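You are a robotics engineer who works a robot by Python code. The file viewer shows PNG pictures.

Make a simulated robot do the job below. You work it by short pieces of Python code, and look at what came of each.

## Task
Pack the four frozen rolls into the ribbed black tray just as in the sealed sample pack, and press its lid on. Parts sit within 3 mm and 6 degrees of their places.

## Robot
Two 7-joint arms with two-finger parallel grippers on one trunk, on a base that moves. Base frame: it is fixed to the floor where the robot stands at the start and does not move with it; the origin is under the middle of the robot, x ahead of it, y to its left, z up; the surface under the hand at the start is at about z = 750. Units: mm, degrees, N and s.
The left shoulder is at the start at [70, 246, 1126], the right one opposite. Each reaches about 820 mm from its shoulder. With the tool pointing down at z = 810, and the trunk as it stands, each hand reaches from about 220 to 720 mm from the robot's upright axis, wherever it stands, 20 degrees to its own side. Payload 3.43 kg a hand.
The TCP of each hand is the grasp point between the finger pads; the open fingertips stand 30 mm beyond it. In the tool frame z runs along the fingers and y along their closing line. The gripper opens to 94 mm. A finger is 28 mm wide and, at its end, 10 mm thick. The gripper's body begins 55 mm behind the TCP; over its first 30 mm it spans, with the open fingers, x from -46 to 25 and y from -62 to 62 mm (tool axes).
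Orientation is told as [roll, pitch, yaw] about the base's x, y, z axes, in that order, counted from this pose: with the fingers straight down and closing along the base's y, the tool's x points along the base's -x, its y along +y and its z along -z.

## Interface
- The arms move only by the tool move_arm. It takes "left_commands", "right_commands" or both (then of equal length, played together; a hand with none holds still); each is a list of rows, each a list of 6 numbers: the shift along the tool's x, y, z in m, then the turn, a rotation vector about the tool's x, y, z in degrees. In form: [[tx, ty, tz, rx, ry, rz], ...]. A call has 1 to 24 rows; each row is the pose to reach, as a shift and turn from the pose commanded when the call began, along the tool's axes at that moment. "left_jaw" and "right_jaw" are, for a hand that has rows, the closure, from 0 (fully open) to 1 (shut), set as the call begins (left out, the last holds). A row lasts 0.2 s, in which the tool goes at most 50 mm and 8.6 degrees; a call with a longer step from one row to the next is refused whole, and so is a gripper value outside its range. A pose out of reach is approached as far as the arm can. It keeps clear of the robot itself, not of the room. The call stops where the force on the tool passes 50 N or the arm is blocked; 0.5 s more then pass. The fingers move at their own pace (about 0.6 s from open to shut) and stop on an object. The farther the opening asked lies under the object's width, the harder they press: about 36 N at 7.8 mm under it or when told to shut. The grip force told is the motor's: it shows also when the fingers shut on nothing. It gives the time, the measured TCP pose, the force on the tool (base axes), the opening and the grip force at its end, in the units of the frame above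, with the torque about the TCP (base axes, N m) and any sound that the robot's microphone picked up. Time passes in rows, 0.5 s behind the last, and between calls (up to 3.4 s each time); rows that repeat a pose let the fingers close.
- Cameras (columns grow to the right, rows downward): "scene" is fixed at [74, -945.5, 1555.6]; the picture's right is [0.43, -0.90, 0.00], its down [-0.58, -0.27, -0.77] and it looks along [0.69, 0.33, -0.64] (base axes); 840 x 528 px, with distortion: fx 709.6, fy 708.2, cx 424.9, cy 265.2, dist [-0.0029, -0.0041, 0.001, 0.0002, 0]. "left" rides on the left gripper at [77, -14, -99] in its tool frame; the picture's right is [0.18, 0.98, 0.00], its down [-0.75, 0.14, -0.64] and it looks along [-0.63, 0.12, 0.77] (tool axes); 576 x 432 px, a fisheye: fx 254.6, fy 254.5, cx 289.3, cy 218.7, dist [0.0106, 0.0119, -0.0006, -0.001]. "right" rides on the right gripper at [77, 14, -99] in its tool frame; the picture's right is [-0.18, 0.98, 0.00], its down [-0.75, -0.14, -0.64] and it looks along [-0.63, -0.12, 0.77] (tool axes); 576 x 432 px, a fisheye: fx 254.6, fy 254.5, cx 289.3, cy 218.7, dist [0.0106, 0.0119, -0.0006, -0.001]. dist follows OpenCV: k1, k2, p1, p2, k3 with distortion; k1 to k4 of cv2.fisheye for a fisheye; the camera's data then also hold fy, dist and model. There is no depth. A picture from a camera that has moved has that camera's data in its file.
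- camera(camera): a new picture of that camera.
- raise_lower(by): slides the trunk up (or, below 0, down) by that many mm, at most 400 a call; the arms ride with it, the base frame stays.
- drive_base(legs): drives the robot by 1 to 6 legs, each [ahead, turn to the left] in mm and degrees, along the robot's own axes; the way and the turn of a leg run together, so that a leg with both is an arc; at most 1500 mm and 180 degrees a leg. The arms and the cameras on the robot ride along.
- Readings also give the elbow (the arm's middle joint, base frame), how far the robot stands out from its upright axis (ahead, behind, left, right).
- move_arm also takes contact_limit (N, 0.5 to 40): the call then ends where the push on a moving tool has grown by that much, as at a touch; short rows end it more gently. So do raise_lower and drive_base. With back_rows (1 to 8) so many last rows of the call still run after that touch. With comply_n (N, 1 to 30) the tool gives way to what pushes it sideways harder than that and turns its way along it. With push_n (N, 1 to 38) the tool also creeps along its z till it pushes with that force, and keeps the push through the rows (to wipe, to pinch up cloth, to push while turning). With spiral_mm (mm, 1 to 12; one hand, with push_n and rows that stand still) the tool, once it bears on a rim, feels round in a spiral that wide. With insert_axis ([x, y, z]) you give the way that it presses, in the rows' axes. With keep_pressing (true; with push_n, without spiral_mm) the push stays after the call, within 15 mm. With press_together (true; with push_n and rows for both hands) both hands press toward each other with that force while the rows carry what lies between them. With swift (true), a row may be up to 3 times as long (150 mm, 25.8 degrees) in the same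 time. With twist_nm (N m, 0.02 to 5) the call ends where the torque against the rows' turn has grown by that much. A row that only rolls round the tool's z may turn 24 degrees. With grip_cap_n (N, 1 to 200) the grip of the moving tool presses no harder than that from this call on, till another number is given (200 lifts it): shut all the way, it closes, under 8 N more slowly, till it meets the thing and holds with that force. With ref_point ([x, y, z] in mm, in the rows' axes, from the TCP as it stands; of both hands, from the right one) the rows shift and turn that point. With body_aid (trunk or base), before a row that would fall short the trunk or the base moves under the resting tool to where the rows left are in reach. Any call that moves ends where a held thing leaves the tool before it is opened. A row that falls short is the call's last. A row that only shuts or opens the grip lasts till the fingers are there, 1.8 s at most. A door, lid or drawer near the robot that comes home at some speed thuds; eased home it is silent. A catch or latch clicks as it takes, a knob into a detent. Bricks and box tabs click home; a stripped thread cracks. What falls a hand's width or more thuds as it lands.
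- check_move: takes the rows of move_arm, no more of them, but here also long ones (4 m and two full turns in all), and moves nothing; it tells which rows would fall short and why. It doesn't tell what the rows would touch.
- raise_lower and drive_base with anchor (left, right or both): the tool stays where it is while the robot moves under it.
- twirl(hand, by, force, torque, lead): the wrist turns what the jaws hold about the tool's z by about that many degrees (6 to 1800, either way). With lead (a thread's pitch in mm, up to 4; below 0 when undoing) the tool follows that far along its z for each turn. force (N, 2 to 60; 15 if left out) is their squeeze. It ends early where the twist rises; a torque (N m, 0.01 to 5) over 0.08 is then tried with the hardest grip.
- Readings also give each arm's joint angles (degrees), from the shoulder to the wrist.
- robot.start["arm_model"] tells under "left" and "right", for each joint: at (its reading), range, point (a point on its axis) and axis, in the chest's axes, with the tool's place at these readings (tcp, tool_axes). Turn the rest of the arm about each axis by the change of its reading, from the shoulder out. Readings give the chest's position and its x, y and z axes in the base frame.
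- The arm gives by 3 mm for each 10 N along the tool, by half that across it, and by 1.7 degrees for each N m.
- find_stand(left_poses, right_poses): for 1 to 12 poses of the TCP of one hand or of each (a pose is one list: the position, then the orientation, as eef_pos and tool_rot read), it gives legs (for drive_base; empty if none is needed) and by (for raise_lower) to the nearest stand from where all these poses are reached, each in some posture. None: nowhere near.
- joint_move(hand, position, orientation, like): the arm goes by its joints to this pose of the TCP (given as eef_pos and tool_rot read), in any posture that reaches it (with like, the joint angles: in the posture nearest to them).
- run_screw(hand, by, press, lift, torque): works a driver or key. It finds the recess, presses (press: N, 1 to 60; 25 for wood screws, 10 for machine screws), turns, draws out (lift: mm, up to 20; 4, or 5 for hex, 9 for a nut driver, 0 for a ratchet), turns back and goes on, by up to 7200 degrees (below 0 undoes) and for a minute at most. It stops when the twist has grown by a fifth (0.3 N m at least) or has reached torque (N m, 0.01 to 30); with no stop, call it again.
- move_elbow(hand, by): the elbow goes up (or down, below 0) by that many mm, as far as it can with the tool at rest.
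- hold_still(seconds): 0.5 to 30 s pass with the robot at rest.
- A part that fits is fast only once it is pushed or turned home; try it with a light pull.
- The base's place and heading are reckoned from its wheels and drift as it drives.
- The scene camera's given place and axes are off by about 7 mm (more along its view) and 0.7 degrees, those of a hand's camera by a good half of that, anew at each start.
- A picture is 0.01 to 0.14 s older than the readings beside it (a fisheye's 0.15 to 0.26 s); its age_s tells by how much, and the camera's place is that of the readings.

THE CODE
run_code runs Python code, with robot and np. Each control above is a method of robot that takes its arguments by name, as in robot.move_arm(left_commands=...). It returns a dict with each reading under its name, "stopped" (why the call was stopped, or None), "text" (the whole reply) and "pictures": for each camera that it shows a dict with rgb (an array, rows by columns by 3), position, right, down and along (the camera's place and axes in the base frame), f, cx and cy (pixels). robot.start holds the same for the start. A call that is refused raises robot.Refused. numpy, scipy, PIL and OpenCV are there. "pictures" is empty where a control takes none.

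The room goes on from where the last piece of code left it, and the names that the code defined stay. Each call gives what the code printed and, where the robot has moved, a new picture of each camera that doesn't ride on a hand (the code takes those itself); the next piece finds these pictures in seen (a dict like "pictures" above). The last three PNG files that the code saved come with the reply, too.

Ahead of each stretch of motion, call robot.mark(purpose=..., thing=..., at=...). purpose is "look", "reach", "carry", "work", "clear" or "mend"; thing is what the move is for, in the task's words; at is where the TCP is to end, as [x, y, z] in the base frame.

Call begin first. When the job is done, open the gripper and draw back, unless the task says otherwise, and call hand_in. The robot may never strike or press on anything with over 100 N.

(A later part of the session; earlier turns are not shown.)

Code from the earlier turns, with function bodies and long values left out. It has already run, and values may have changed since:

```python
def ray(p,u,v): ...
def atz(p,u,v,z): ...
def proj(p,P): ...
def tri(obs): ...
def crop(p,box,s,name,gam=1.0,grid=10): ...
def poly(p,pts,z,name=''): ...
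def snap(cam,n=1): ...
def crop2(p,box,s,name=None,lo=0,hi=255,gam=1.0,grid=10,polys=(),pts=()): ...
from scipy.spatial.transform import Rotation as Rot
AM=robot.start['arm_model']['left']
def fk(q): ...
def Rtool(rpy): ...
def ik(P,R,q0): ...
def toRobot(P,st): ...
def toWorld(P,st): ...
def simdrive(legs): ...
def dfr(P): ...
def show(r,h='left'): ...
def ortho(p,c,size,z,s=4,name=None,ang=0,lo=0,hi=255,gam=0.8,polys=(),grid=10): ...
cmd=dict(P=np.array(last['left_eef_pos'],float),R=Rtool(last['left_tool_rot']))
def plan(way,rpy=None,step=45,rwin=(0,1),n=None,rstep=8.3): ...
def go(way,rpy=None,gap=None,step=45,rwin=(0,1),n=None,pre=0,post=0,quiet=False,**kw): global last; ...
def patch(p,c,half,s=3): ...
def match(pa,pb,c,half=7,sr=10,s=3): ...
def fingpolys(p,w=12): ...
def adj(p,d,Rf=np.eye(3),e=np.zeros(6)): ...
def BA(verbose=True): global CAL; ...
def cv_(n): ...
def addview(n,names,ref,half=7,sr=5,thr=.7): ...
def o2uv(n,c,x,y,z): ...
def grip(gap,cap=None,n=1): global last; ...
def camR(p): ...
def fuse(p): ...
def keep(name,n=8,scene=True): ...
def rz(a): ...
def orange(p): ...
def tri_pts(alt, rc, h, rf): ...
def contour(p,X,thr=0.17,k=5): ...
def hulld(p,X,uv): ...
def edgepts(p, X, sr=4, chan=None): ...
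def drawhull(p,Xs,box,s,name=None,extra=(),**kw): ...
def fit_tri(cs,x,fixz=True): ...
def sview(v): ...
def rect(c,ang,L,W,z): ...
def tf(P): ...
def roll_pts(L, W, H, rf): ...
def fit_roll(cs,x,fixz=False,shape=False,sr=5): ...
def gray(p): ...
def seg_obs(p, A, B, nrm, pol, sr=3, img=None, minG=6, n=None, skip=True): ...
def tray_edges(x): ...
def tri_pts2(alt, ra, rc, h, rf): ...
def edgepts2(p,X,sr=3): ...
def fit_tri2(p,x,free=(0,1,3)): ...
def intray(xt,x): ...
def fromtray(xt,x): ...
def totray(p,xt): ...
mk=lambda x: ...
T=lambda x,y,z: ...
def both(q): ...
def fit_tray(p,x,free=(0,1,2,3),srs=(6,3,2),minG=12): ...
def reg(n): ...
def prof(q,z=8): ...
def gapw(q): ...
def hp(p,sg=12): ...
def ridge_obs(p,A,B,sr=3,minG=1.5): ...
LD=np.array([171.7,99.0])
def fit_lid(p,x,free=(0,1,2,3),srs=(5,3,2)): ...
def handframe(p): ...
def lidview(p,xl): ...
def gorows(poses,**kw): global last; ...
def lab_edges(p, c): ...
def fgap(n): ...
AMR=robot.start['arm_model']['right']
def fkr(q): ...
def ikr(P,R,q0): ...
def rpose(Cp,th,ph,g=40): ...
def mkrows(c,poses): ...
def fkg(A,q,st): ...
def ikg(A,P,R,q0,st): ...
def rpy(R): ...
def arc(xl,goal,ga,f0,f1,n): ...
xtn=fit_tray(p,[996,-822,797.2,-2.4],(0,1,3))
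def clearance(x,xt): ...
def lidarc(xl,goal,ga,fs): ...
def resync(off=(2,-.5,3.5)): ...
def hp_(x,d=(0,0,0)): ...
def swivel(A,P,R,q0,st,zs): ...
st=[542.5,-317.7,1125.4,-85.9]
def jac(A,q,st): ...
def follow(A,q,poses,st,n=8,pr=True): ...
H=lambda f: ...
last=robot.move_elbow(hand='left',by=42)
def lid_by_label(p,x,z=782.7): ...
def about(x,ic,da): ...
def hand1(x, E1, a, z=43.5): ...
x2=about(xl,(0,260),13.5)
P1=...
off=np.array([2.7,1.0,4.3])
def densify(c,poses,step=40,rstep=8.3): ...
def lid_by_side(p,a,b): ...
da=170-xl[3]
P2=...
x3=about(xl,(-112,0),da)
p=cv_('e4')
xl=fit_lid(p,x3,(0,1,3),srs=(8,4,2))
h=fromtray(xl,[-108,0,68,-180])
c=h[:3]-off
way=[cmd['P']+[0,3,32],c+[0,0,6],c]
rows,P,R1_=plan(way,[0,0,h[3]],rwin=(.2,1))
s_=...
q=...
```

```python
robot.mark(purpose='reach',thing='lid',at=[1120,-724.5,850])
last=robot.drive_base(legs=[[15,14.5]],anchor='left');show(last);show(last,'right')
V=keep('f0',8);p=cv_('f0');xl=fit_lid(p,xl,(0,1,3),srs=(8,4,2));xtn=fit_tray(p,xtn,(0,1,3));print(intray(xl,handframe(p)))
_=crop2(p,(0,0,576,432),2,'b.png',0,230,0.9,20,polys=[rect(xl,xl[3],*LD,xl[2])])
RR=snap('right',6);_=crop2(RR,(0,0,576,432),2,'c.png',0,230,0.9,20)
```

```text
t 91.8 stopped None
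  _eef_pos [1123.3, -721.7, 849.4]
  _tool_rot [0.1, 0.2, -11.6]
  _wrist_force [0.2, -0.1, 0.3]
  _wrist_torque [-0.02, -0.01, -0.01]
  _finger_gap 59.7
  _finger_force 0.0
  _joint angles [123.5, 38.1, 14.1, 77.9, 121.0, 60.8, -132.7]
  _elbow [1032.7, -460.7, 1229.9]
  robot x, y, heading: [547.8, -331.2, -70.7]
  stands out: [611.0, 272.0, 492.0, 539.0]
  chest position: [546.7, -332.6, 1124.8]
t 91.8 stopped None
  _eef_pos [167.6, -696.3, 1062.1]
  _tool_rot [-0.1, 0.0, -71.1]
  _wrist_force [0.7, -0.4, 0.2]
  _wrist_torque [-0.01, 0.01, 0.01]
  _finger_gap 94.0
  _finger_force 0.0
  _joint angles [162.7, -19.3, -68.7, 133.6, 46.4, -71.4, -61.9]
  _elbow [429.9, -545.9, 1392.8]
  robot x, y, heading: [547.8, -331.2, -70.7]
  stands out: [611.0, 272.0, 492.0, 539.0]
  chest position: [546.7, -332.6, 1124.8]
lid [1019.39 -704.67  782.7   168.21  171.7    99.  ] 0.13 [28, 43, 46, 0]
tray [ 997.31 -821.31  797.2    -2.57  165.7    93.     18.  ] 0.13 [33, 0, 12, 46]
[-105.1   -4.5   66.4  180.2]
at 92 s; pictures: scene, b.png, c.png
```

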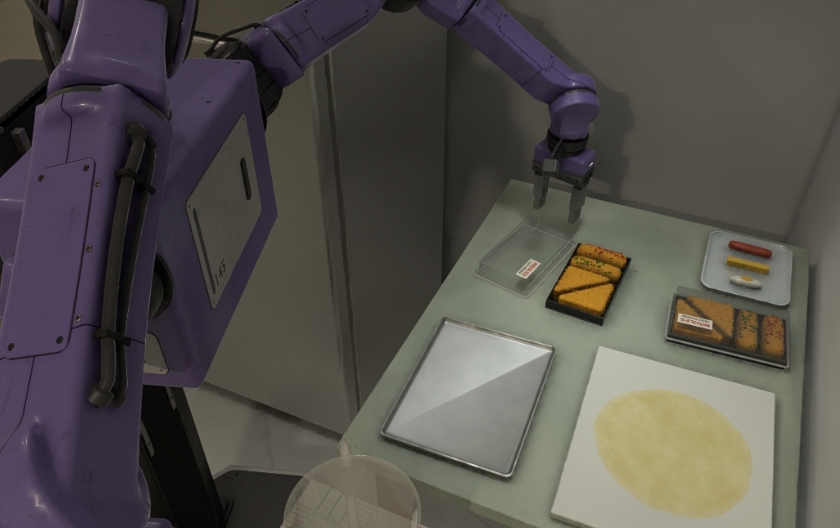

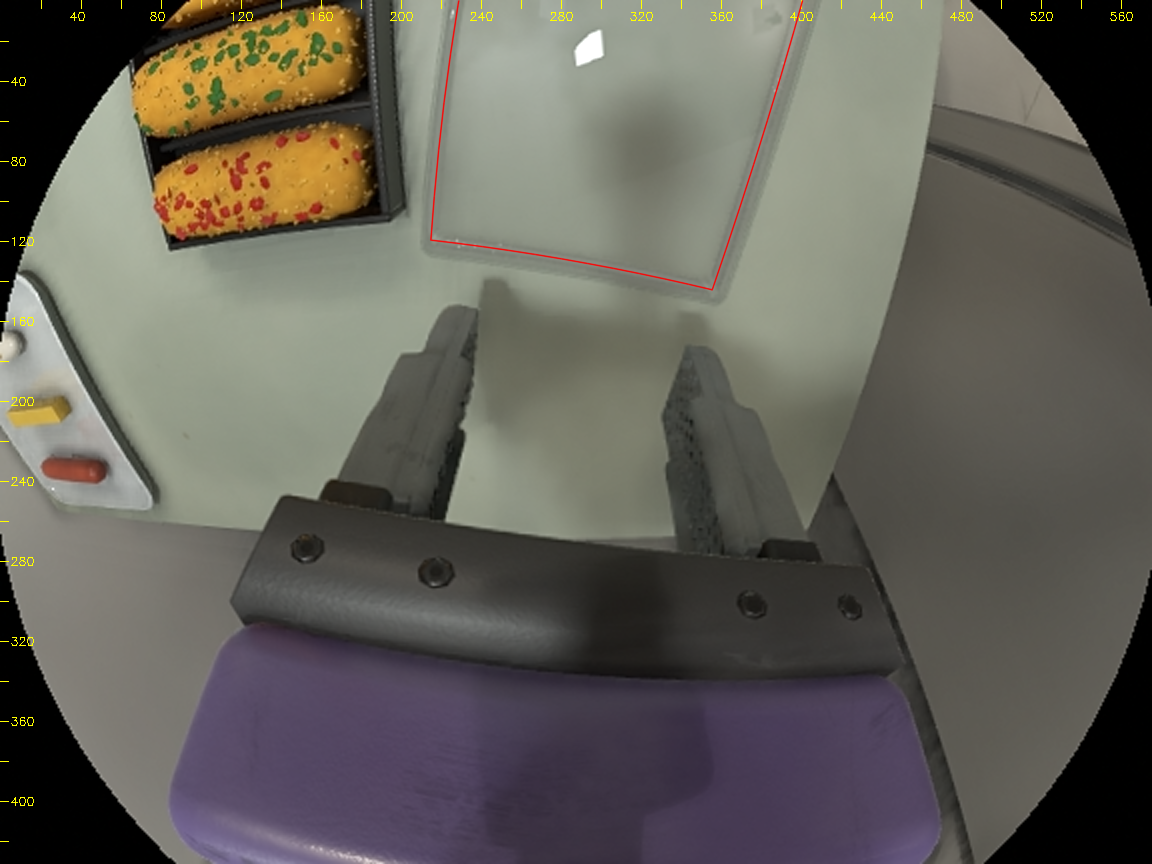

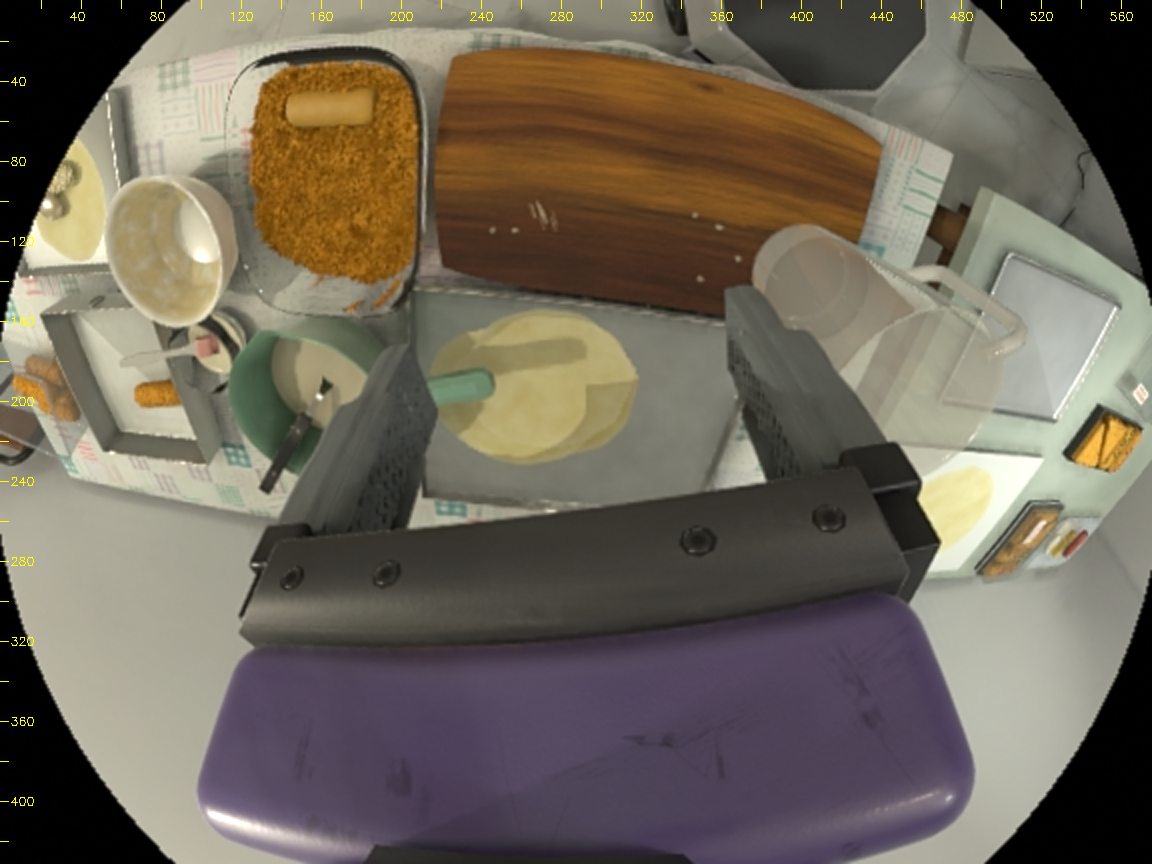

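```python
st=[546.7,-332.6,1124.8,-70.7]
cmdR=dict(P=np.array(last['right_eef_pos'],float),R=Rtool(last['right_tool_rot']))
def rhand(x,th=38,g=40,back=0,zc=18.5):
    f=np.radians(x[3]-180);t=np.radians(th);d=np.array([np.sin(t)*np.cos(f),np.sin(t)*np.sin(f),-np.cos(t)]);s=np.array([-np.sin(f),np.cos(f),0]);u=np.cross(d,s)
    return fromtray(x,[84+back,0,zc,0])[:3]-30*d+g/2*u,np.array([s,u,d]).T
def lhand(x,back=0,z=43.5):
    h=fromtray(x,[-97.8-back,0,z,-180]);return h[:3],Rtool([0,0,h[3]])
def planc(c,*a,**k):
    global cmd
    s=cmd;cmd=c
    try: rows,P,R=plan(*a,**k)
    finally: cmd=s
    return rows,[(P[i],c['R']@Rot.from_rotvec(rows[i][3:],degrees=True).as_matrix()) for i in range(len(P))]
xl=np.array([1018.5,-704.5,782.7,168.2]);xpl=np.array([997,-821.3,790,177.5])
Pp,Rp=rhand(xl,back=14)
way=[[300,-850,1070],[600,-860,1070],[800,-730,960],Pp+[-22,5,35],Pp+[0,0,8]]
rowsR,posesR=planc(cmdR,way,Rp,step=48,rwin=(.45,.95));print(len(rowsR))
q=follow(AMR,last['right_joint angles'],posesR[1::2]+posesR[-1:],st);print()
carry=[xl+[0,0,45,0],xpl+[0,0,38,0],xpl]
q=follow(AMR,q,[rhand(x) for x in [xl]+carry],st)
print(robot.check_move(right_commands=rowsR)['text'])
print(robot.check_move(right_commands=mkrows(cmdR,posesR[1::2]+[rhand(x) for x in [xl]+carry]))['text'])
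```

```text
21
   [ 204.4 -739.1 1064.3] [160.7 -21.9 -61.1 130.3  51.7 -74.2 -53.8] [ 451.8 -551.5 1382.9] 0.0
   [ 271.4 -804.9 1067.7] [160.1 -23.  -47.5 121.9  54.9 -76.5 -37.8] [ 462.4 -555.4 1376.8] 0.0
   [ 356.7 -843.1 1069.5] [162.4 -22.9 -32.3 114.9  53.2 -76.8 -20.3] [ 465.6 -548.  1377.3] 0.0
   [ 449.9 -855.  1070. ] [164.1 -22.9 -17.7 108.5  50.6 -76.8  -3.4] [ 469.7 -540.8 1377. ] 0.0
   [ 543.6 -850.7 1064. ] [163.3 -22.9  -5.4 101.9  49.6 -76.   11.9] [ 476.5 -542.8 1372.8] 0.0
   [ 632.6 -828.8 1044. ] [161.9 -22.9   5.3  99.3  51.8 -68.5  22.7] [ 483.1 -546.  1368.2] 0.0
   [ 710.  -788.5 1009.4] [160.2 -23.   17.1 100.4  50.8 -53.7  29.4] [ 490.2 -549.2 1362.9] 0.0
   [ 781.  -743.6  966.9] [154.2 -23.   28.5 100.1  44.6 -34.4  35.8] [ 501.9 -567.4 1348.7] 0.0
   [ 849.4 -704.2  915.7] [140.1 -23.   38.4  94.9  10.3 -13.5  62.6] [ 521.2 -610.9 1308.9] 0.0
   [ 908.  -681.7  859.6] [118.6 -22.9  45.1  84.5 -91.6 -15.3 158.2] [ 540.7 -659.8 1230.2] 0.0
   [ 919.9 -683.9  845.2] [112.7 -22.9  46.1  79.7 -90.6 -18.3 154.3] [ 544.1 -668.5 1205.5] 0.0

   [ 933.6 -686.8  837.2] [107.3 -22.9  47.9  74.5 -87.6 -21.7 148.3] [ 546.7 -673.9 1182.8] 0.0
   [ 933.6 -686.8  882.2] [111.8 -19.4  53.2  77.9 -80.9 -26.1 143.6] [ 533.2 -679.2 1207.1] 0.0
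   [ 910.4 -817.5  882.5] [ 91.6  -4.5  69.5  59.4 -60.3 -41.3  90.1] [ 479.9 -733.8 1122.8] 0.0
   [ 910.4 -817.5  844.5] [ 87.1  -6.   68.3  56.  -61.9 -38.6  87.2] [ 485.8 -729.1 1099.7] 0.0
right hand would fall short: row 17 (row 17: the arm would meet the robot's body; short by 30.0 mm and 3.0 degrees; another posture of the arm reaches the last pose; with body_aid the robot looks for a place from which the rows are in reach)
right hand would fall short: row 9 (row 9: the arm would meet the robot's body; short by 77.0 mm and 8.0 degrees; another posture of the arm reaches the last pose; with body_aid the robot looks for a place from which the rows are in reach)
at 92 s; pictures: scene
```

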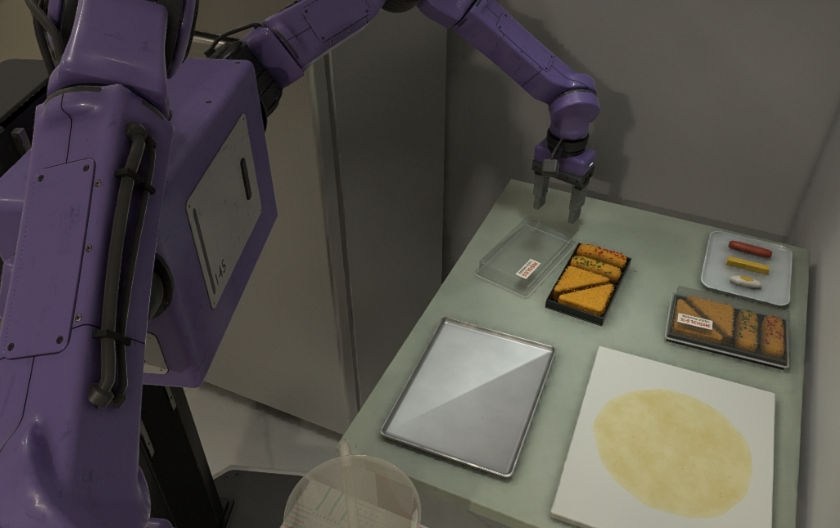

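```python
from PIL import Image
for c in ['scene','left','right']:
    p=snap(c,4); Image.fromarray(np.clip(p['rgb'],0,255).astype(np.uint8)).resize((p['rgb'].shape[1]*2,p['rgb'].shape[0]*2),Image.LANCZOS).save(f'/tmp/{c}.png')
print(st); print(last['text'])
print(AMR['range'])
```

```text
[546.7, -332.6, 1124.8, -70.7]
t: 91.8
left_eef_pos: [1123.3, -721.7, 849.4]
left_tool_rot: [0.1, 0.2, -11.6]
left_wrist_force: [0.2, -0.1, 0.3]
left_wrist_torque: [-0.02, -0.01, -0.01]
left_finger_gap: 59.7
left_finger_force: 0.0
left_joint angles: [123.5, 38.1, 14.1, 77.9, 121.0, 60.8, -132.7]
left_elbow: [1032.7, -460.7, 1229.9]
right_eef_pos: [167.6, -696.3, 1062.1]
right_tool_rot: [-0.1, 0.0, -71.1]
right_wrist_force: [0.7, -0.4, 0.2]
right_wrist_torque: [-0.01, 0.01, 0.01]
right_finger_gap: 94.0
right_finger_force: 0.0
right_joint angles: [162.7, -19.3, -68.7, 133.6, 46.4, -71.4, -61.9]
right_elbow: [429.9, -545.9, 1392.8]
trunk travel left (down, up): [-705.0, 135.0]
robot x, y, heading: [547.8, -331.2, -70.7]
stands out: [611.0, 272.0, 492.0, 539.0]
chest position: [546.7, -332.6, 1124.8]
chest axes: [[0.3261, -0.9453, -0.0003], [0.9453, 0.3261, -0.0002], [0.0003, -0.0002, 1.0]]
[[-66.0, 170.0], [-23.0, 147.0], [-147.0, 147.0], [2.0, 144.0], [-164.0, 164.0], [-164.0, 164.0], [-172.0, 172.0]]
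at 92 s; pictures: scene.png, left.png, right.png
```

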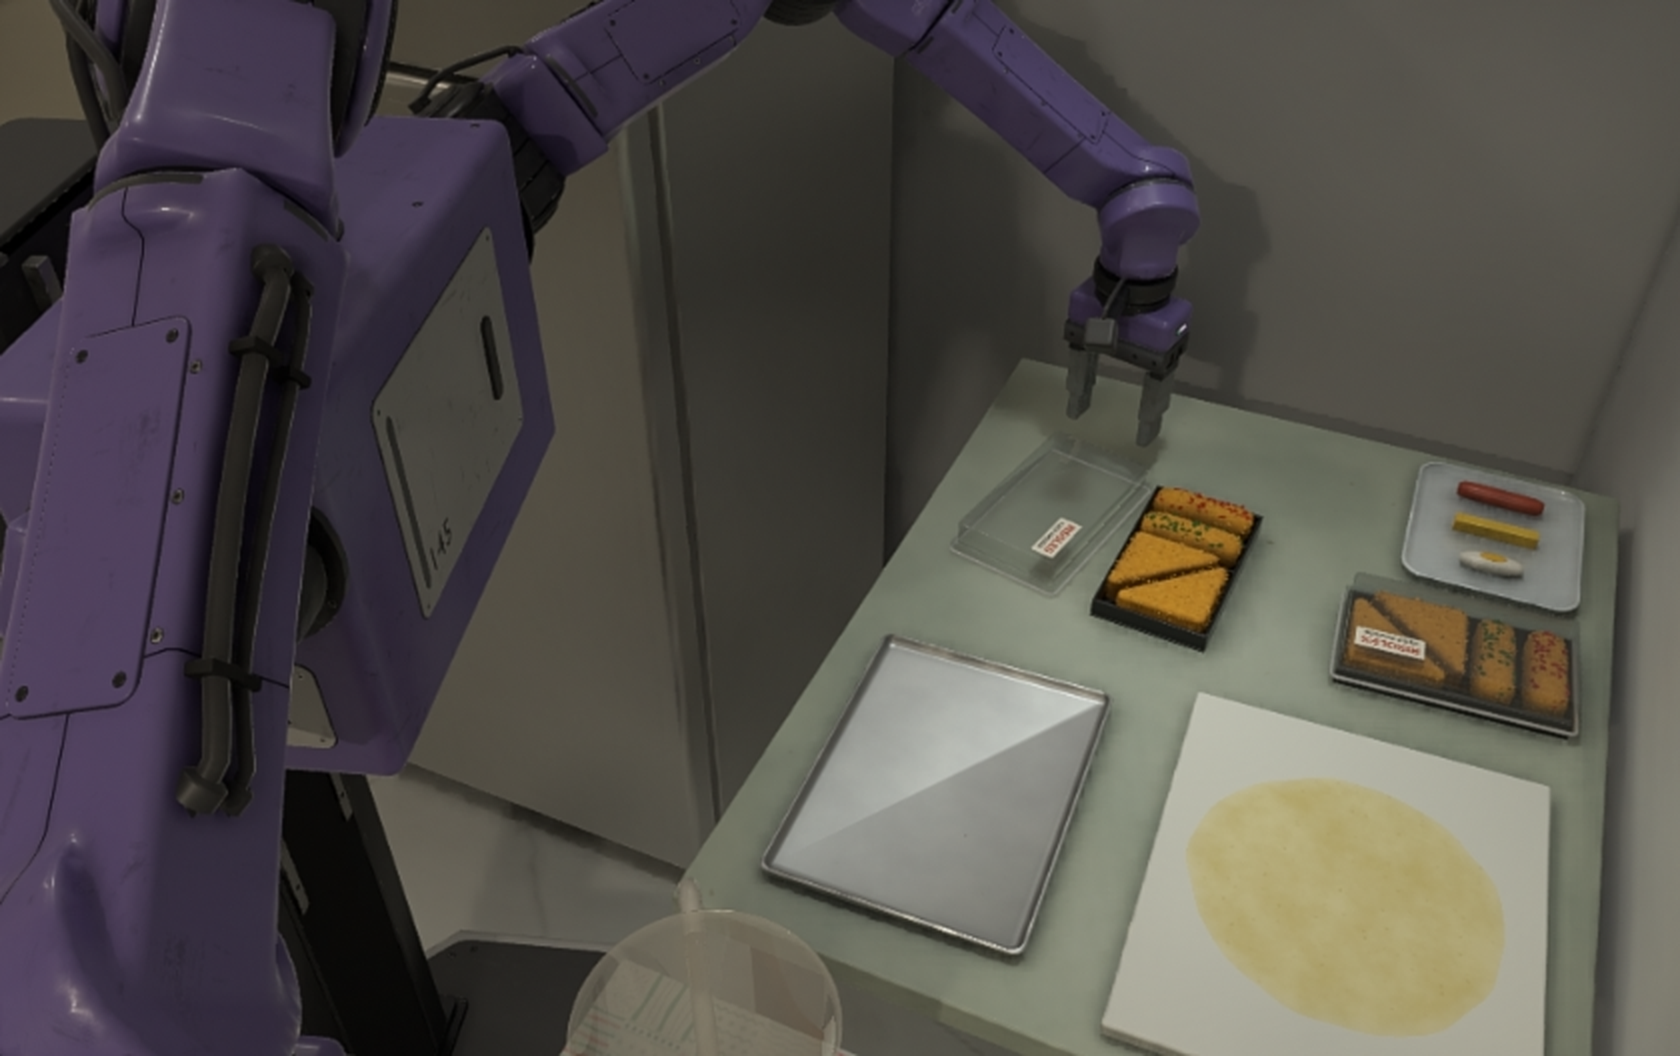

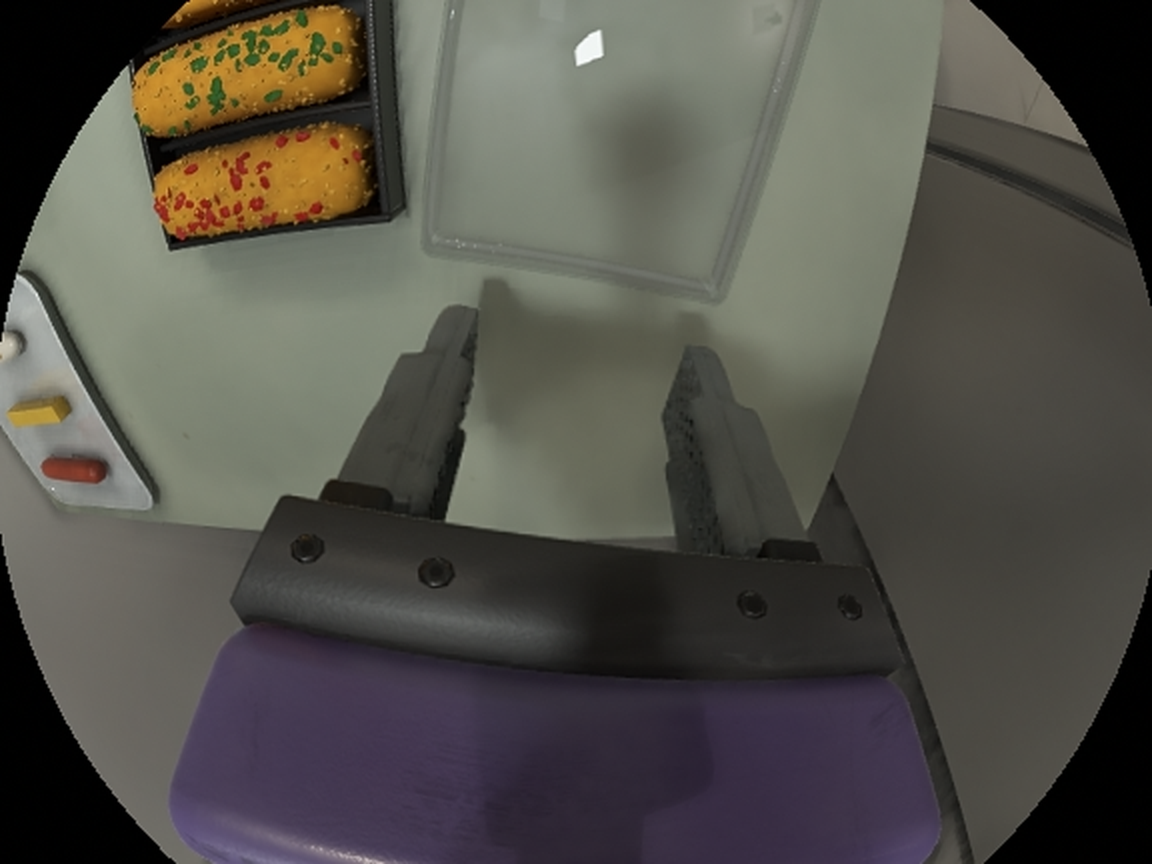

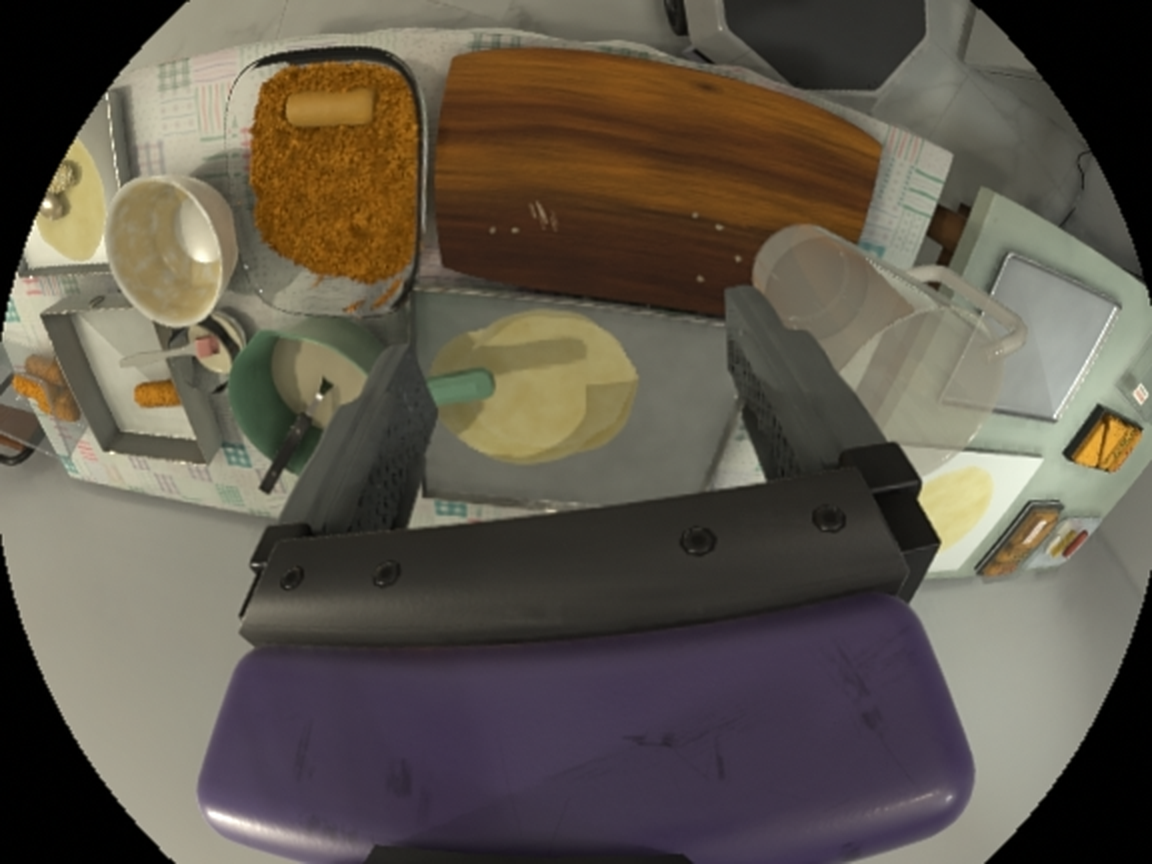

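```python
Pp,Rp=rhand(xl,back=14);print(Pp,rpy(Rp))
qR=np.array(last['right_joint angles'])
def tryR(way,R,rwin,pr=False):
    rows,poses=planc(cmdR,way,R,rwin=rwin,step=48)
    q=follow(AMR,qR,poses,st,pr=pr)
    t=robot.check_move(right_commands=rows)['text']
    print(len(rows),rwin,q,fkg(AMR,q,st)[2][3],round(np.linalg.norm(fkg(AMR,q,st)[0]-poses[-1][0]),1),'|',t[:250].replace('\n',' '))
    return rows,poses,q
for way in ([[300,-870,1070],[600,-900,1070],[850,-830,950],Pp+[-15,-10,45],Pp+[0,0,8]],
            [[300,-850,1070],[600,-860,1070],[800,-730,960],Pp+[-22,5,35],Pp+[0,0,8]],
            [[370,-760,1080],[620,-780,1070],[850,-730,960],Pp+[-15,5,35],Pp+[0,0,8]]):
    for rw in [(0,.4),(0,.7),(0,.95),(.2,.6),(.2,.95),(.45,.95)]:
        try: tryR(way,Rp,rw)
        except Exception as e: print(rw,e)
    print()
```

```text
[ 919.9 -683.9  837.2] [  38.     0.  -101.8]
22 (0, 0.4) [112.7 -23.   46.   79.7 -90.5 -18.3 154.3] [ 544.3 -668.2 1205.8] 0.0 | right hand would fall short: row 17 (row 17: the arm would meet the robot's body; short by 11.0 mm and 0.0 degrees; another posture of the arm reaches the last pose; with body_aid the robot looks for a place from which the rows are in reach)
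22 (0, 0.7) [112.6 -22.8  46.2  79.7 -90.7 -18.5 154.3] [ 543.8 -669.  1205.2] 0.0 | right hand would fall short: row 17 (row 17: the arm would meet the robot's body; short by 20.0 mm and 0.0 degrees; another posture of the arm reaches the last pose; with body_aid the robot looks for a place from which the rows are in reach)
22 (0, 0.95) [112.6 -22.9  46.1  79.7 -90.6 -18.4 154.3] [ 544.  -668.6 1205.4] 0.0 | right hand would fall short: row 18 (row 18: the arm would meet the robot's body; short by 37.0 mm and 2.0 degrees; another posture of the arm reaches the last pose; with body_aid the robot looks for a place from which the rows are in reach)
22 (0.2, 0.6) [112.5 -22.8  46.2  79.7 -90.7 -18.5 154.3] [ 543.8 -669.1 1205.1] 0.0 | right hand would fall short: row 17 (row 17: the arm would meet the robot's body; short by 21.0 mm and 0.0 degrees; another posture of the arm reaches the last pose; with body_aid the robot looks for a place from which the rows are in reach)
22 (0.2, 0.95) [112.7 -22.9  46.1  79.7 -90.6 -18.3 154.3] [ 544.2 -668.4 1205.6] 0.0 | right hand would fall short: row 18 (row 18: the arm would meet the robot's body; short by 37.0 mm and 2.0 degrees; another posture of the arm reaches the last pose; with body_aid the robot looks for a place from which the rows are in reach)
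22 (0.45, 0.95) [112.7 -22.9  46.1  79.7 -90.6 -18.3 154.3] [ 544.2 -668.4 1205.6] 0.0 | right hand would fall short: row 19 (row 19: the arm would meet the robot's body; short by 37.0 mm and 3.0 degrees; another posture of the arm reaches the last pose; with body_aid the robot looks for a place from which the rows are in reach)

21 (0, 0.4) [112.7 -22.9  46.1  79.7  80.2  18.4 -35. ] [ 544.1 -668.5 1205.5] 0.0 | right hand would fall short: row 17, 18 (row 17: the arm would meet the robot's body; short by 11.0 mm and 0.0 degrees; another posture of the arm reaches the last pose; with body_aid the robot looks for a place from which the rows are in reach)
21 (0, 0.7) [ 116.6  -23.    39.5   81.4  164.     2.5 -106.9] [ 540.8 -665.2 1220.3] 13.4 | right hand would fall short: row 17, 18 (row 17: the arm would meet the robot's body; short by 10.0 mm and 0.0 degrees; another posture of the arm reaches the last pose; with body_aid the robot looks for a place from which the rows are in reach)
21 (0, 0.95) [112.5 -22.8  46.3  79.7 -90.7 -18.6 154.3] [ 543.7 -669.2 1205. ] 0.0 | right hand would fall short: row 17 (row 17: the arm would meet the robot's body; short by 34.0 mm and 2.0 degrees; another posture of the arm reaches the last pose; with body_aid the robot looks for a place from which the rows are in reach)
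21 (0.2, 0.6) [ 116.5  -23.    39.5   81.4  164.     2.5 -106.9] [ 540.8 -665.3 1220.3] 13.4 | right hand would fall short: row 17, 18 (row 17: the arm would meet the robot's body; short by 11.0 mm and 0.0 degrees; another posture of the arm reaches the last pose; with body_aid the robot looks for a place from which the rows are in reach)
21 (0.2, 0.95) [112.5 -22.8  46.2  79.7 -90.7 -18.5 154.3] [ 543.7 -669.1 1205. ] 0.0 | right hand would fall short: row 17 (row 17: the arm would meet the robot's body; short by 34.0 mm and 2.0 degrees; another posture of the arm reaches the last pose; with body_aid the robot looks for a place from which the rows are in reach)
21 (0.45, 0.95) [112.6 -22.9  46.2  79.7 -90.6 -18.5 154.3] [ 543.9 -668.9 1205.2] 0.0 | right hand would fall short: row 17 (row 17: the arm would meet the robot's body; short by 30.0 mm and 3.0 degrees; another posture of the arm reaches the last pose; with body_aid the robot looks for a place from which the rows are in reach)

20 (0, 0.4) [112.6 -22.8  46.2  79.7 -90.7 -18.5 154.3] [ 543.9 -668.9 1205.2] 0.0 | right hand would fall short: row 3, 4, 5, 6, 7, 8, 9, 10, 11, 12, 13, 14, 15, 16, 17, 18, 19, 20 (row 3: the arm would meet the robot's body; short by 18.0 mm and 2.0 degrees; another posture of the arm reaches the last pose; with body_aid the robot 
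20 (0, 0.7) [112.6 -22.9  46.2  79.7 -90.6 -18.5 154.3] [ 543.9 -668.8 1205.3] 0.0 | right hand would fall short: row 2, 3, 4, 5, 6, 7, 8, 9, 10, 11, 12, 13, 14, 15, 16, 17, 18, 19, 20 (row 2: the arm would meet the robot's body; short by 11.0 mm and 1.0 degrees; another posture of the arm reaches the last pose; with body_aid the rob
20 (0, 0.95) [112.6 -22.8  46.2  79.7 -90.6 -18.5 154.3] [ 543.9 -668.9 1205.2] 0.0 | right hand would fall short: row 2, 3, 4, 5, 6, 7, 8, 9, 10, 11, 12, 13, 14, 15, 16, 17, 18, 19, 20 (row 2: the arm would meet the robot's body; short by 34.0 mm and 2.0 degrees; another posture of the arm reaches the last pose; with body_aid the rob
20 (0.2, 0.6) [112.5 -22.8  46.2  79.7 -90.7 -18.5 154.3] [ 543.8 -669.1 1205.1] 0.0 | right hand would fall short: row 2, 3, 4, 5, 6, 7, 8, 9, 10, 11, 12, 13, 14, 15, 16, 17, 18, 19, 20 (row 2: the arm would meet the robot's body; short by 37.0 mm and 0.0 degrees; another posture of the arm reaches the last pose; with body_aid the rob
20 (0.2, 0.95) [112.7 -23.   46.   79.7 -90.5 -18.3 154.3] [ 544.2 -668.3 1205.7] 0.0 | right hand would fall short: row 2, 3, 4, 5, 6, 7, 8, 9, 10, 11, 12, 13, 14, 15, 16, 17, 18, 19, 20 (row 2: the arm would meet the robot's body; short by 37.0 mm and 0.0 degrees; another posture of the arm reaches the last pose; with body_aid the rob
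20 (0.45, 0.95) [112.7 -22.9  46.1  79.7 -90.6 -18.3 154.3] [ 544.1 -668.5 1205.6] 0.0 | right hand would fall short: row 2, 3, 4, 5, 6, 7, 8, 9, 10, 11, 12, 13, 14, 15, 16, 17, 18, 19, 20 (row 2: the arm would meet the robot's body; short by 37.0 mm and 0.0 degrees; another posture of the arm reaches the last pose; with body_aid the rob
at 92 s; pictures: scene
```

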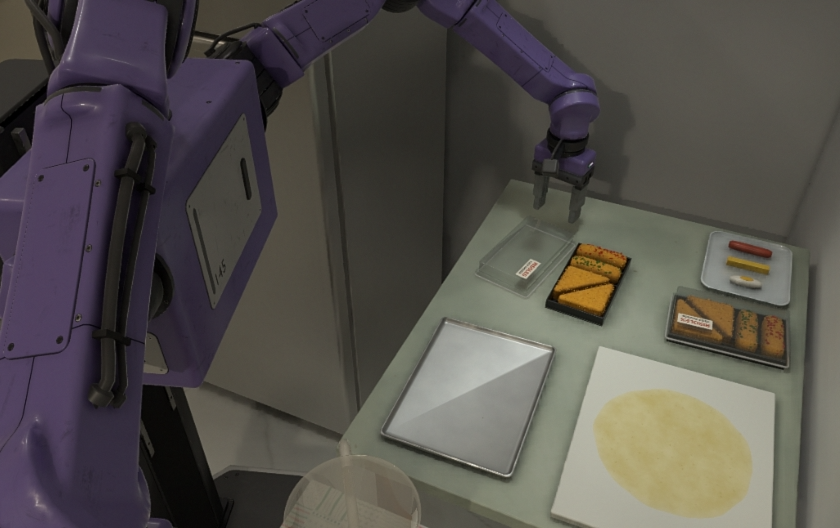

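```python
rows,poses,q=tryR([[300,-870,1070],[600,-900,1070],[850,-830,950],Pp+[-15,-10,45],Pp+[0,0,8]],Rp,(0,.4),pr=True)
print(robot.check_move(right_commands=rows))
for nm,x in (('pick',xl),('place',xpl)):
    print(nm);P,R=rhand(np.array(x))
    swivel(AMR,P,R,q,st,[1220,1200,1170,1140,1110,1080,1050])
```

```text
[ 179.1 -711.4 1062.8] [162.6 -16.9 -67.3 130.9  49.6 -75.9 -56. ] [ 424.  -551.6 1393.5] 0.0
   [ 202.2 -741.7 1064.2] [161.8 -15.  -62.9 127.   54.7 -80.3 -47.5] [ 418.4 -560.1 1392.8] 0.0
   [ 231.8 -779.  1065.9] [160.6 -13.1 -57.4 122.1  60.3 -84.  -38.1] [ 413.1 -570.7 1390.9] 0.0
   [ 264.5 -813.6 1067.4] [159.5 -11.3 -52.2 117.6  65.5 -86.4 -29.3] [ 408.4 -580.4 1388.7] 0.0
   [ 302.4 -842.2 1068.6] [158.7 -10.3 -46.9 114.3  70.4 -87.4 -21.4] [ 407.3 -586.8 1386.5] 0.0
   [ 345.5 -862.3 1069.4] [158.5 -10.4 -41.5 112.6  75.2 -86.8 -14.8] [ 410.6 -588.3 1385. ] 0.0
   [ 391.1 -875.7 1069.8] [158.7 -11.3 -36.1 112.2  80.1 -84.9  -9.4] [ 416.7 -586.4 1384. ] 0.0
   [ 438.  -883.7 1070. ] [159.2 -12.6 -30.5 112.5  85.1 -81.9  -5.4] [ 424.7 -582.3 1383.1] 0.0
   [ 485.4 -887.9 1069.1] [159.5 -14.5 -24.9 112.7  89.9 -78.2  -2.4] [ 435.9 -577.2 1381. ] 0.0
   [ 532.9 -889.5 1065.3] [158.9 -18.1 -19.7 111.   92.4 -75.    0.6] [ 455.6 -572.4 1374.4] 0.0
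   [ 579.9 -888.4 1057.9] [157.9 -21.8 -14.8 108.7  94.8 -71.6   3.2] [ 475.  -568.4 1365.8] 0.0
   [ 626.  -884.4 1047. ] [157.  -22.7  -8.5 106.   93.4 -65.1   5.3] [ 482.9 -568.9 1360.9] 0.0
   [ 670.9 -877.6 1032.8] [155.3 -22.7  -1.9 102.8  90.5 -57.5   7. ] [ 488.1 -574.2 1355.5] 0.0
   [ 714.1 -868.  1015.1] [152.6 -22.7   4.2  99.4  86.8 -49.6   8.7] [ 494.2 -582.8 1347.6] 0.0
   [ 755.4 -855.5  995.1] [148.9 -22.7  10.1  95.5  81.7 -41.6  10.7] [ 501.2 -594.2 1336.8] 0.0
   [ 795.  -839.2  974.3] [144.5 -22.7  16.   91.3  74.4 -33.5  14. ] [ 508.6 -606.8 1323.3] 0.0
   [ 831.5 -817.6  952.8] [139.7 -22.7  22.   87.5  63.4 -25.2  19.9] [ 516.1 -619.5 1307.6] 0.0
   [ 862.1 -788.5  931.1] [135.  -22.8  28.4  85.   46.3 -16.9  30.9] [ 523.  -630.4 1291.3] 0.0
   [ 882.  -750.8  910.4] [131.3 -22.9  34.8  85.3  15.2  -9.2  56.2] [ 528.5 -637.3 1278.3] 0.0
   [ 898.7 -712.3  887.9] [125.7 -22.7  41.1  85.2 -58.7  -8.9 126.6] [ 534.2 -648.3 1258.1] 0.0
   [ 912.9 -688.9  862.1] [117.7 -22.7  45.2  82.5 -85.6 -15.6 151.4] [ 540.4 -662.2 1226.7] 0.0
   [ 919.9 -683.9  845.2] [112.7 -23.   46.   79.7 -90.5 -18.3 154.3] [ 544.3 -668.2 1205.8] 0.0
22 (0, 0.4) [112.7 -23.   46.   79.7 -90.5 -18.3 154.3] [ 544.3 -668.2 1205.8] 0.0 | right hand would fall short: row 17 (row 17: the arm would meet the robot's body; short by 11.0 mm and 0.0 degrees; another posture of the arm reaches the last pose; with body_aid the robot looks for a place from which the rows are in reach)
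{'stopped': None, 'text': "right hand would fall short: row 17 (row 17: the arm would meet the robot's body; short by 11.0 mm and 0.0 degrees; another posture of the arm reaches the last pose; with body_aid the robot looks for a place from which the rows are in reach)", 'right hand would fall short': "row 17 (row 17: the arm would meet the robot's body; short by 11.0 mm and 0.0 degrees; another posture of the arm reaches the last pose; with body_aid the robot looks for a place from which the rows are in reach)", 'pictures': {}}
pick
    1220 [108.2 -23.   47.5  75.2 -87.8 -20.8 149. ] 2.1 [ 546.5 -673.1 1186.3]
    1200 [107.8 -23.   47.7  74.9 -87.7 -21.2 148.6] 1.0 [ 546.7 -673.4 1184.6]
    1170 [103.8 -20.2  51.7  74.5 -91.  -26.  148.5] 0.0 [ 538.6 -685.5 1170. ]
    1140 [ 96.3 -15.3  59.7  74.5 -96.7 -34.7 147.3] 0.0 [ 523.1 -703.7 1140. ]
    1110 [  89.3  -11.9   67.1   74.5 -101.2  -42.   145.4] 0.0 [ 510.9 -713.3 1110. ]
    1080 [  82.4   -9.5   74.3   74.5 -105.2  -48.7  143.1] 0.0 [ 501.  -716.5 1080. ]
    1050 [  75.5   -8.    81.5   74.5 -109.2  -55.   140.4] 0.0 [ 493.4 -714.1 1050. ]
place
    1220 [107.4 -23.   27.5  57.4  21.2 -24.2  39.9] 2.7 [ 541.3 -680.9 1178. ]
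    1200 [107.  -23.   27.6  56.8  20.5 -24.6  40.6] 1.5 [ 541.5 -681.2 1176.2]
    1170 [105.2 -21.   31.3  56.   10.3 -24.8  46.7] 0.0 [ 535.8 -688.2 1170. ]
    1140 [ 97.  -11.8  50.1  56.  -34.1 -28.9  73.4] 0.0 [ 506.7 -716.3 1140. ]
    1110 [ 89.6  -7.1  63.9  56.  -56.4 -36.   84.9] 0.0 [ 490.  -727.4 1110. ]
    1080 [ 82.4  -4.4  76.5  56.  -70.9 -43.5  90.2] 0.0 [ 479.5 -730.  1080. ]
    1050 [ 75.   -3.5  88.8  56.  -82.2 -51.2  92.6] 0.0 [ 473.9 -725.9 1050. ]
at 92 s; pictures: scene
```

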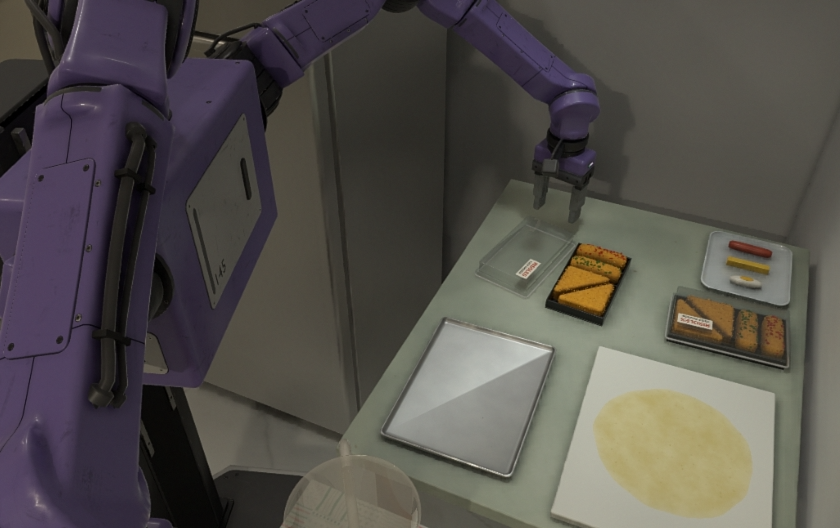

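```python
rowsA,posesA,qA=tryR([[300,-870,1070],[590,-890,1065]],Rp,(0,.8))
Pa=Pp+[-12,2,55]
qB,e=ikg(AMR,Pa,Rp,np.array([100,-12,60,82,83,33,-33.]),st);print(qB,e,fkg(AMR,qB,st)[2][3])
qs=swivel(AMR,Pa,Rp,qB,st,[1200,1180,1160,1140,1120])
qB=qs[2]
for t in np.linspace(0,1,11):
    P,R,J=fkg(AMR,qA+(qB-qA)*t,st);print(round(t,1),P,R[:,2],J[3],J[5])
seq=[rhand(xl,back=14),rhand(xl),rhand(xl+[0,0,45,0]),rhand((xl+np.array(xpl))/2+[0,0,45,0]),rhand(np.array(xpl)+[0,0,38,0]),rhand(np.array(xpl))]
follow(AMR,qB,seq,st)
print('left')
seq=[lhand(xl,back=3),lhand(xl),lhand(xl+[0,0,45,0]),lhand((xl+np.array(xpl))/2+[0,0,45,0]),lhand(np.array(xpl)+[0,0,38,0]),lhand(np.array(xpl))]
follow(AM,last['left_joint angles'],seq,st)
```

```text
12 (0, 0.8) [158.1 -22.6 -14.3 107.2  94.7 -72.    5.5] [ 478.5 -565.7 1364.7] 0.0 | every row is in reach
[107.2 -10.   61.3  86.4  68.7  35.6 -47. ] 0.004343482162713052 [ 499.2 -711.8 1194.3]
    1200 [108.6 -10.7  60.1  86.4  70.2  34.1 -46. ] 0.0 [ 501.5 -708.4 1200. ]
    1180 [103.8  -8.3  64.3  86.4  64.9  39.4 -49.4] 0.0 [ 493.6 -719.4 1180. ]
    1160 [ 99.3  -6.3  68.4  86.5  60.   44.3 -52.9] 0.0 [ 486.9 -727.3 1160. ]
    1140 [ 94.8  -4.7  72.4  86.5  55.5  48.8 -56.4] 0.0 [ 481.1 -732.7 1140. ]
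    1120 [ 90.4  -3.5  76.4  86.5  51.   53.2 -59.9] 0.0 [ 476.3 -735.8 1120. ]
0.0 [ 590. -890. 1065.] [ 0.6 -0.1 -0.8] [ 478.5 -565.7 1364.7] [ 475.5 -866.  1214.7]
0.1 [ 633.4 -881.8 1007.5] [ 0.6 -0.1 -0.8] [ 483.2 -590.7 1351.2] [ 522.3 -864.4 1160.7]
0.2 [ 676.1 -863.   956.2] [ 0.6 -0.1 -0.8] [ 487.4 -613.9 1335.4] [ 566.8 -850.8 1111.1]
0.3 [ 717.7 -836.2  913.8] [ 0.6 -0.  -0.8] [ 490.8 -635.1 1317.7] [ 608.4 -827.6 1068.9]
0.4 [ 757.6 -804.3  882.1] [ 0.6 -0.  -0.8] [ 493.4 -654.3 1298.2] [ 646.7 -797.7 1036.1]
0.5 [ 795.1 -770.8  861.9] [ 0.6 -0.  -0.8] [ 495.1 -671.4 1277.4] [ 681.4 -764.5 1014. ]
0.6 [ 829.  -739.2  853. ] [ 0.6 -0.  -0.8] [ 495.8 -686.5 1255.4] [ 712.3 -731.3 1002.7]
0.7 [ 858.4 -712.5  854.2] [ 0.6 -0.1 -0.8] [ 495.3 -699.6 1232.5] [ 739.1 -701.5 1001.7]
0.8 [ 882.1 -693.4  863.1] [ 0.6 -0.1 -0.8] [ 493.7 -710.7 1208.9] [ 761.8 -677.9 1009.4]
0.9 [ 898.9 -683.1  876.8] [ 0.6 -0.1 -0.8] [ 490.9 -720.  1184.7] [ 780.  -662.9 1023.6]
1.0 [ 907.9 -681.9  892.2] [ 0.6 -0.1 -0.8] [ 486.9 -727.3 1160. ] [ 793.4 -657.9 1041.8]
   [ 919.9 -683.9  837.2] [ 92.3 -10.4  64.7  79.1  56.4  40.3 -51.2] [ 504.3 -718.5 1123.4] 0.0
   [ 933.6 -686.8  837.2] [ 91.3 -12.7  65.   74.5  59.3  40.1 -54.7] [ 514.1 -711.3 1118.5] 0.0
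   [ 933.6 -686.8  882.2] [ 96.4 -11.   68.3  77.9  63.3  43.5 -57.6] [ 507.5 -715.4 1145.2] 0.0
   [ 921.7 -752.1  885.8] [ 93.2  -5.3  70.7  71.5  77.   41.4 -82. ] [ 483.9 -731.5 1131.3] 0.0
   [ 910.4 -817.5  882.5] [  87.7   -3.3   75.8   59.4   89.2   45.3 -110.9] [ 475.1 -735.8 1106.4] 0.0
   [ 910.4 -817.5  844.5] [  83.4   -4.7   74.7   56.    89.    42.5 -112.3] [ 480.7 -730.1 1084.3] 0.0
left
   [1117.2 -725.1  826.2] [ 119.6   36.9   15.6   76.8  121.5   58.  -131.1] [1033.2 -469.  1216.4] 0.0
   [1114.2 -724.5  826.2] [ 119.9   36.8   15.5   77.6  121.4   57.6 -130.5] [1032.9 -468.7 1217.9] 0.0
   [1114.2 -724.5  871.2] [ 126.9   37.1   13.8   80.   120.6   62.5 -132. ] [1029.7 -455.2 1243.1] 0.0
   [1104.8 -775.1  874.9] [ 119.    30.3   18.6   67.6  124.2   67.7 -130.7] [1010.9 -494.6 1223.7] 0.0
   [1094.7 -825.6  871.5] [ 109.2   22.6   22.1   50.6  127.2   74.9 -131.1] [ 985.4 -534.5 1188.1] 0.0
   [1094.7 -825.6  833.5] [ 103.8   22.    23.1   47.6  128.1   71.8 -130.7] [ 984.4 -541.  1163.4] 0.0
at 92 s; pictures: scene
```

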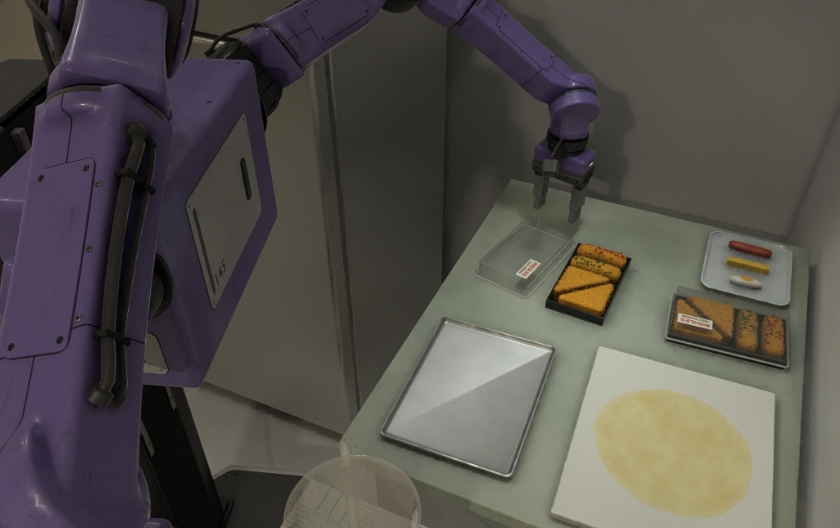

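```python
rowsA,posesA,qA=tryR([[300,-870,1070],[620,-888,1062]],Rp,(0,.8))
Pa=Pp+[-25,4,85]
qB=swivel(AMR,Pa,Rp,qB,st,[1195])[0]
print(min(fkg(AMR,qA+(qB-qA)*t,st)[0][2] for t in np.linspace(0,1,21)))
assert 'every row' in robot.check_move(right_commands=rowsA)['text']
robot.mark(purpose='reach',thing='lid',at=list(map(float,Pa)))
last=robot.move_arm(right_commands=rowsA,right_jaw=1-40/94);show(last,'right')
if last['stopped'] is None and last['right_eef_pos'][0]>600:
    try:
        last=robot.joint_move(hand='right',position=list(map(float,Pa)),orientation=list(map(float,rpy(Rp))),like=list(map(float,qB)));show(last,'right')
    except robot.Refused as e: print('refused',e)
show(last)
```

```text
13 (0, 0.8) [157.9 -22.9 -10.1 105.1  93.1 -67.9   7.6] [ 481.8 -565.2 1362.9] 0.0 | every row is in reach
    1195 [106.4  -4.3  67.6  91.4  65.2  42.9 -51.1] 0.0 [ 476.  -726.2 1195. ]
880.7417832630686
t 95.0 stopped None
  _eef_pos [619.1, -887.1, 1060.2]
  _tool_rot [37.8, 0.2, -101.8]
  _wrist_force [0.3, -0.4, -0.2]
  _wrist_torque [0.02, 0.0, -0.01]
  _finger_gap 40.0
  _finger_force 0.1
  _joint angles [159.0, -10.4, -1.2, 104.9, 75.6, -55.3, 9.2]
  _elbow [428.8, -582.3, 1379.6]
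  right joints allow a turn about the tool's z of: [160.0, -270.0]
  robot x, y, heading: [547.8, -331.2, -70.7]
  stands out: [611.0, 272.0, 492.0, 309.0]
  chest position: [546.6, -332.6, 1124.4]
t 97.6 stopped None
  _eef_pos [894.5, -679.5, 923.5]
  _tool_rot [38.0, -0.1, -101.8]
  _wrist_force [0.0, 0.4, 0.3]
  _wrist_torque [0.0, 0.02, 0.02]
  _finger_gap 40.0
  _finger_force 0.0
  _joint angles [106.2, -4.8, 67.7, 90.9, 65.3, 42.9, -51.5]
  _elbow [474.4, -725.6, 1192.7]
  robot x, y, heading: [547.8, -331.2, -70.7]
  stands out: [610.0, 272.0, 492.0, 309.0]
  chest position: [546.7, -332.5, 1125.0]
t 97.6 stopped None
  _eef_pos [1123.2, -721.6, 849.5]
  _tool_rot [0.1, 0.2, -11.6]
  _wrist_force [0.3, 0.6, -0.4]
  _wrist_torque [-0.02, -0.01, 0.01]
  _finger_gap 59.7
  _finger_force 0.1
  _joint angles [123.5, 38.1, 14.1, 77.9, 121.0, 60.7, -132.7]
  _elbow [1033.9, -459.8, 1233.2]
  robot x, y, heading: [547.8, -331.2, -70.7]
  stands out: [610.0, 272.0, 492.0, 309.0]
  chest position: [546.7, -332.5, 1125.0]
at 98 s; pictures: scene
```

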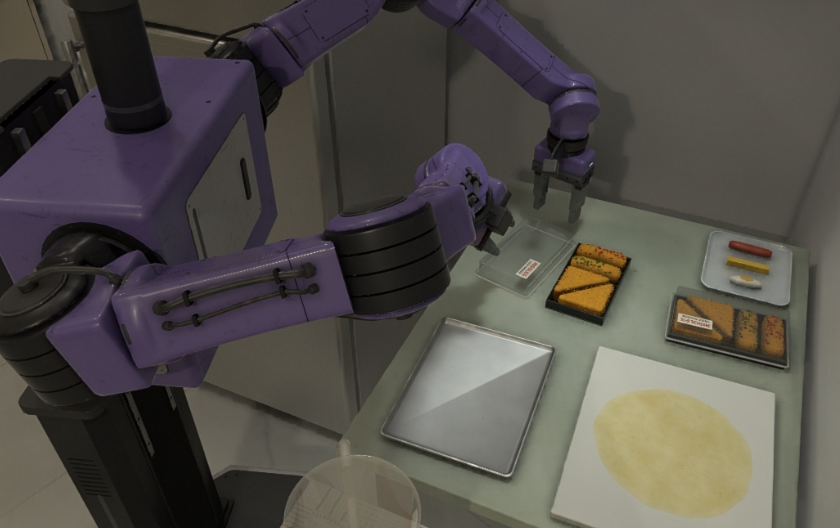

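```python
cmdR={'P':Pa.copy(),'R':Rp.copy()}
keep('p0');pL=cv_('p0');pR=snap('right',8)
xl0=fit_lid(pL,xl,free=(0,1,3),srs=(9,5,3,2)); xt0=fit_tray(pL,xtn,free=(0,1,3),srs=(10,6,3,2))
xlr=fit_lid(pR,xl0,free=(0,1,3),srs=(7,5,3,2)); xtr=fit_tray(pR,xt0,free=(0,1,3))
print(pL['P'],rpy(pL['R']),intray(xl0,handframe(pL)))
crop2(pL,(60,0,480,280),3,'/tmp/a.png',hi=200,polys=[rect(xl0,xl0[3],171.7,99,xl0[2]),rect(xt0,xt0[3],165.7,93,xt0[2])])
crop2(pR,(100,0,576,300),3,'/tmp/b.png',hi=220,polys=[rect(xlr,xlr[3],171.7,99,xlr[2]),rect(xtr,xtr[3],165.7,93,xtr[2])])
```

```text
lid [1020.41 -703.01  782.7   168.36  171.7    99.  ] 0.13 [28, 43, 47, 0]
tray [ 998.51 -819.78  797.2    -2.46  165.7    93.     18.  ] 0.13 [34, 0, 12, 45]
lid [1011.52 -700.22  782.7   168.72  171.7    99.  ] 0.17 [45, 43, 79, 30]
tray [ 997.82 -817.25  797.2    -2.21  165.7    93.     18.  ] 0.12 [78, 8, 1, 0]
[1123.1 -721.7  849.2] [  0.1   0.2 -11.6] [-104.3   -2.4   66.5  180. ]
at 98 s; pictures: a.png, b.png
```

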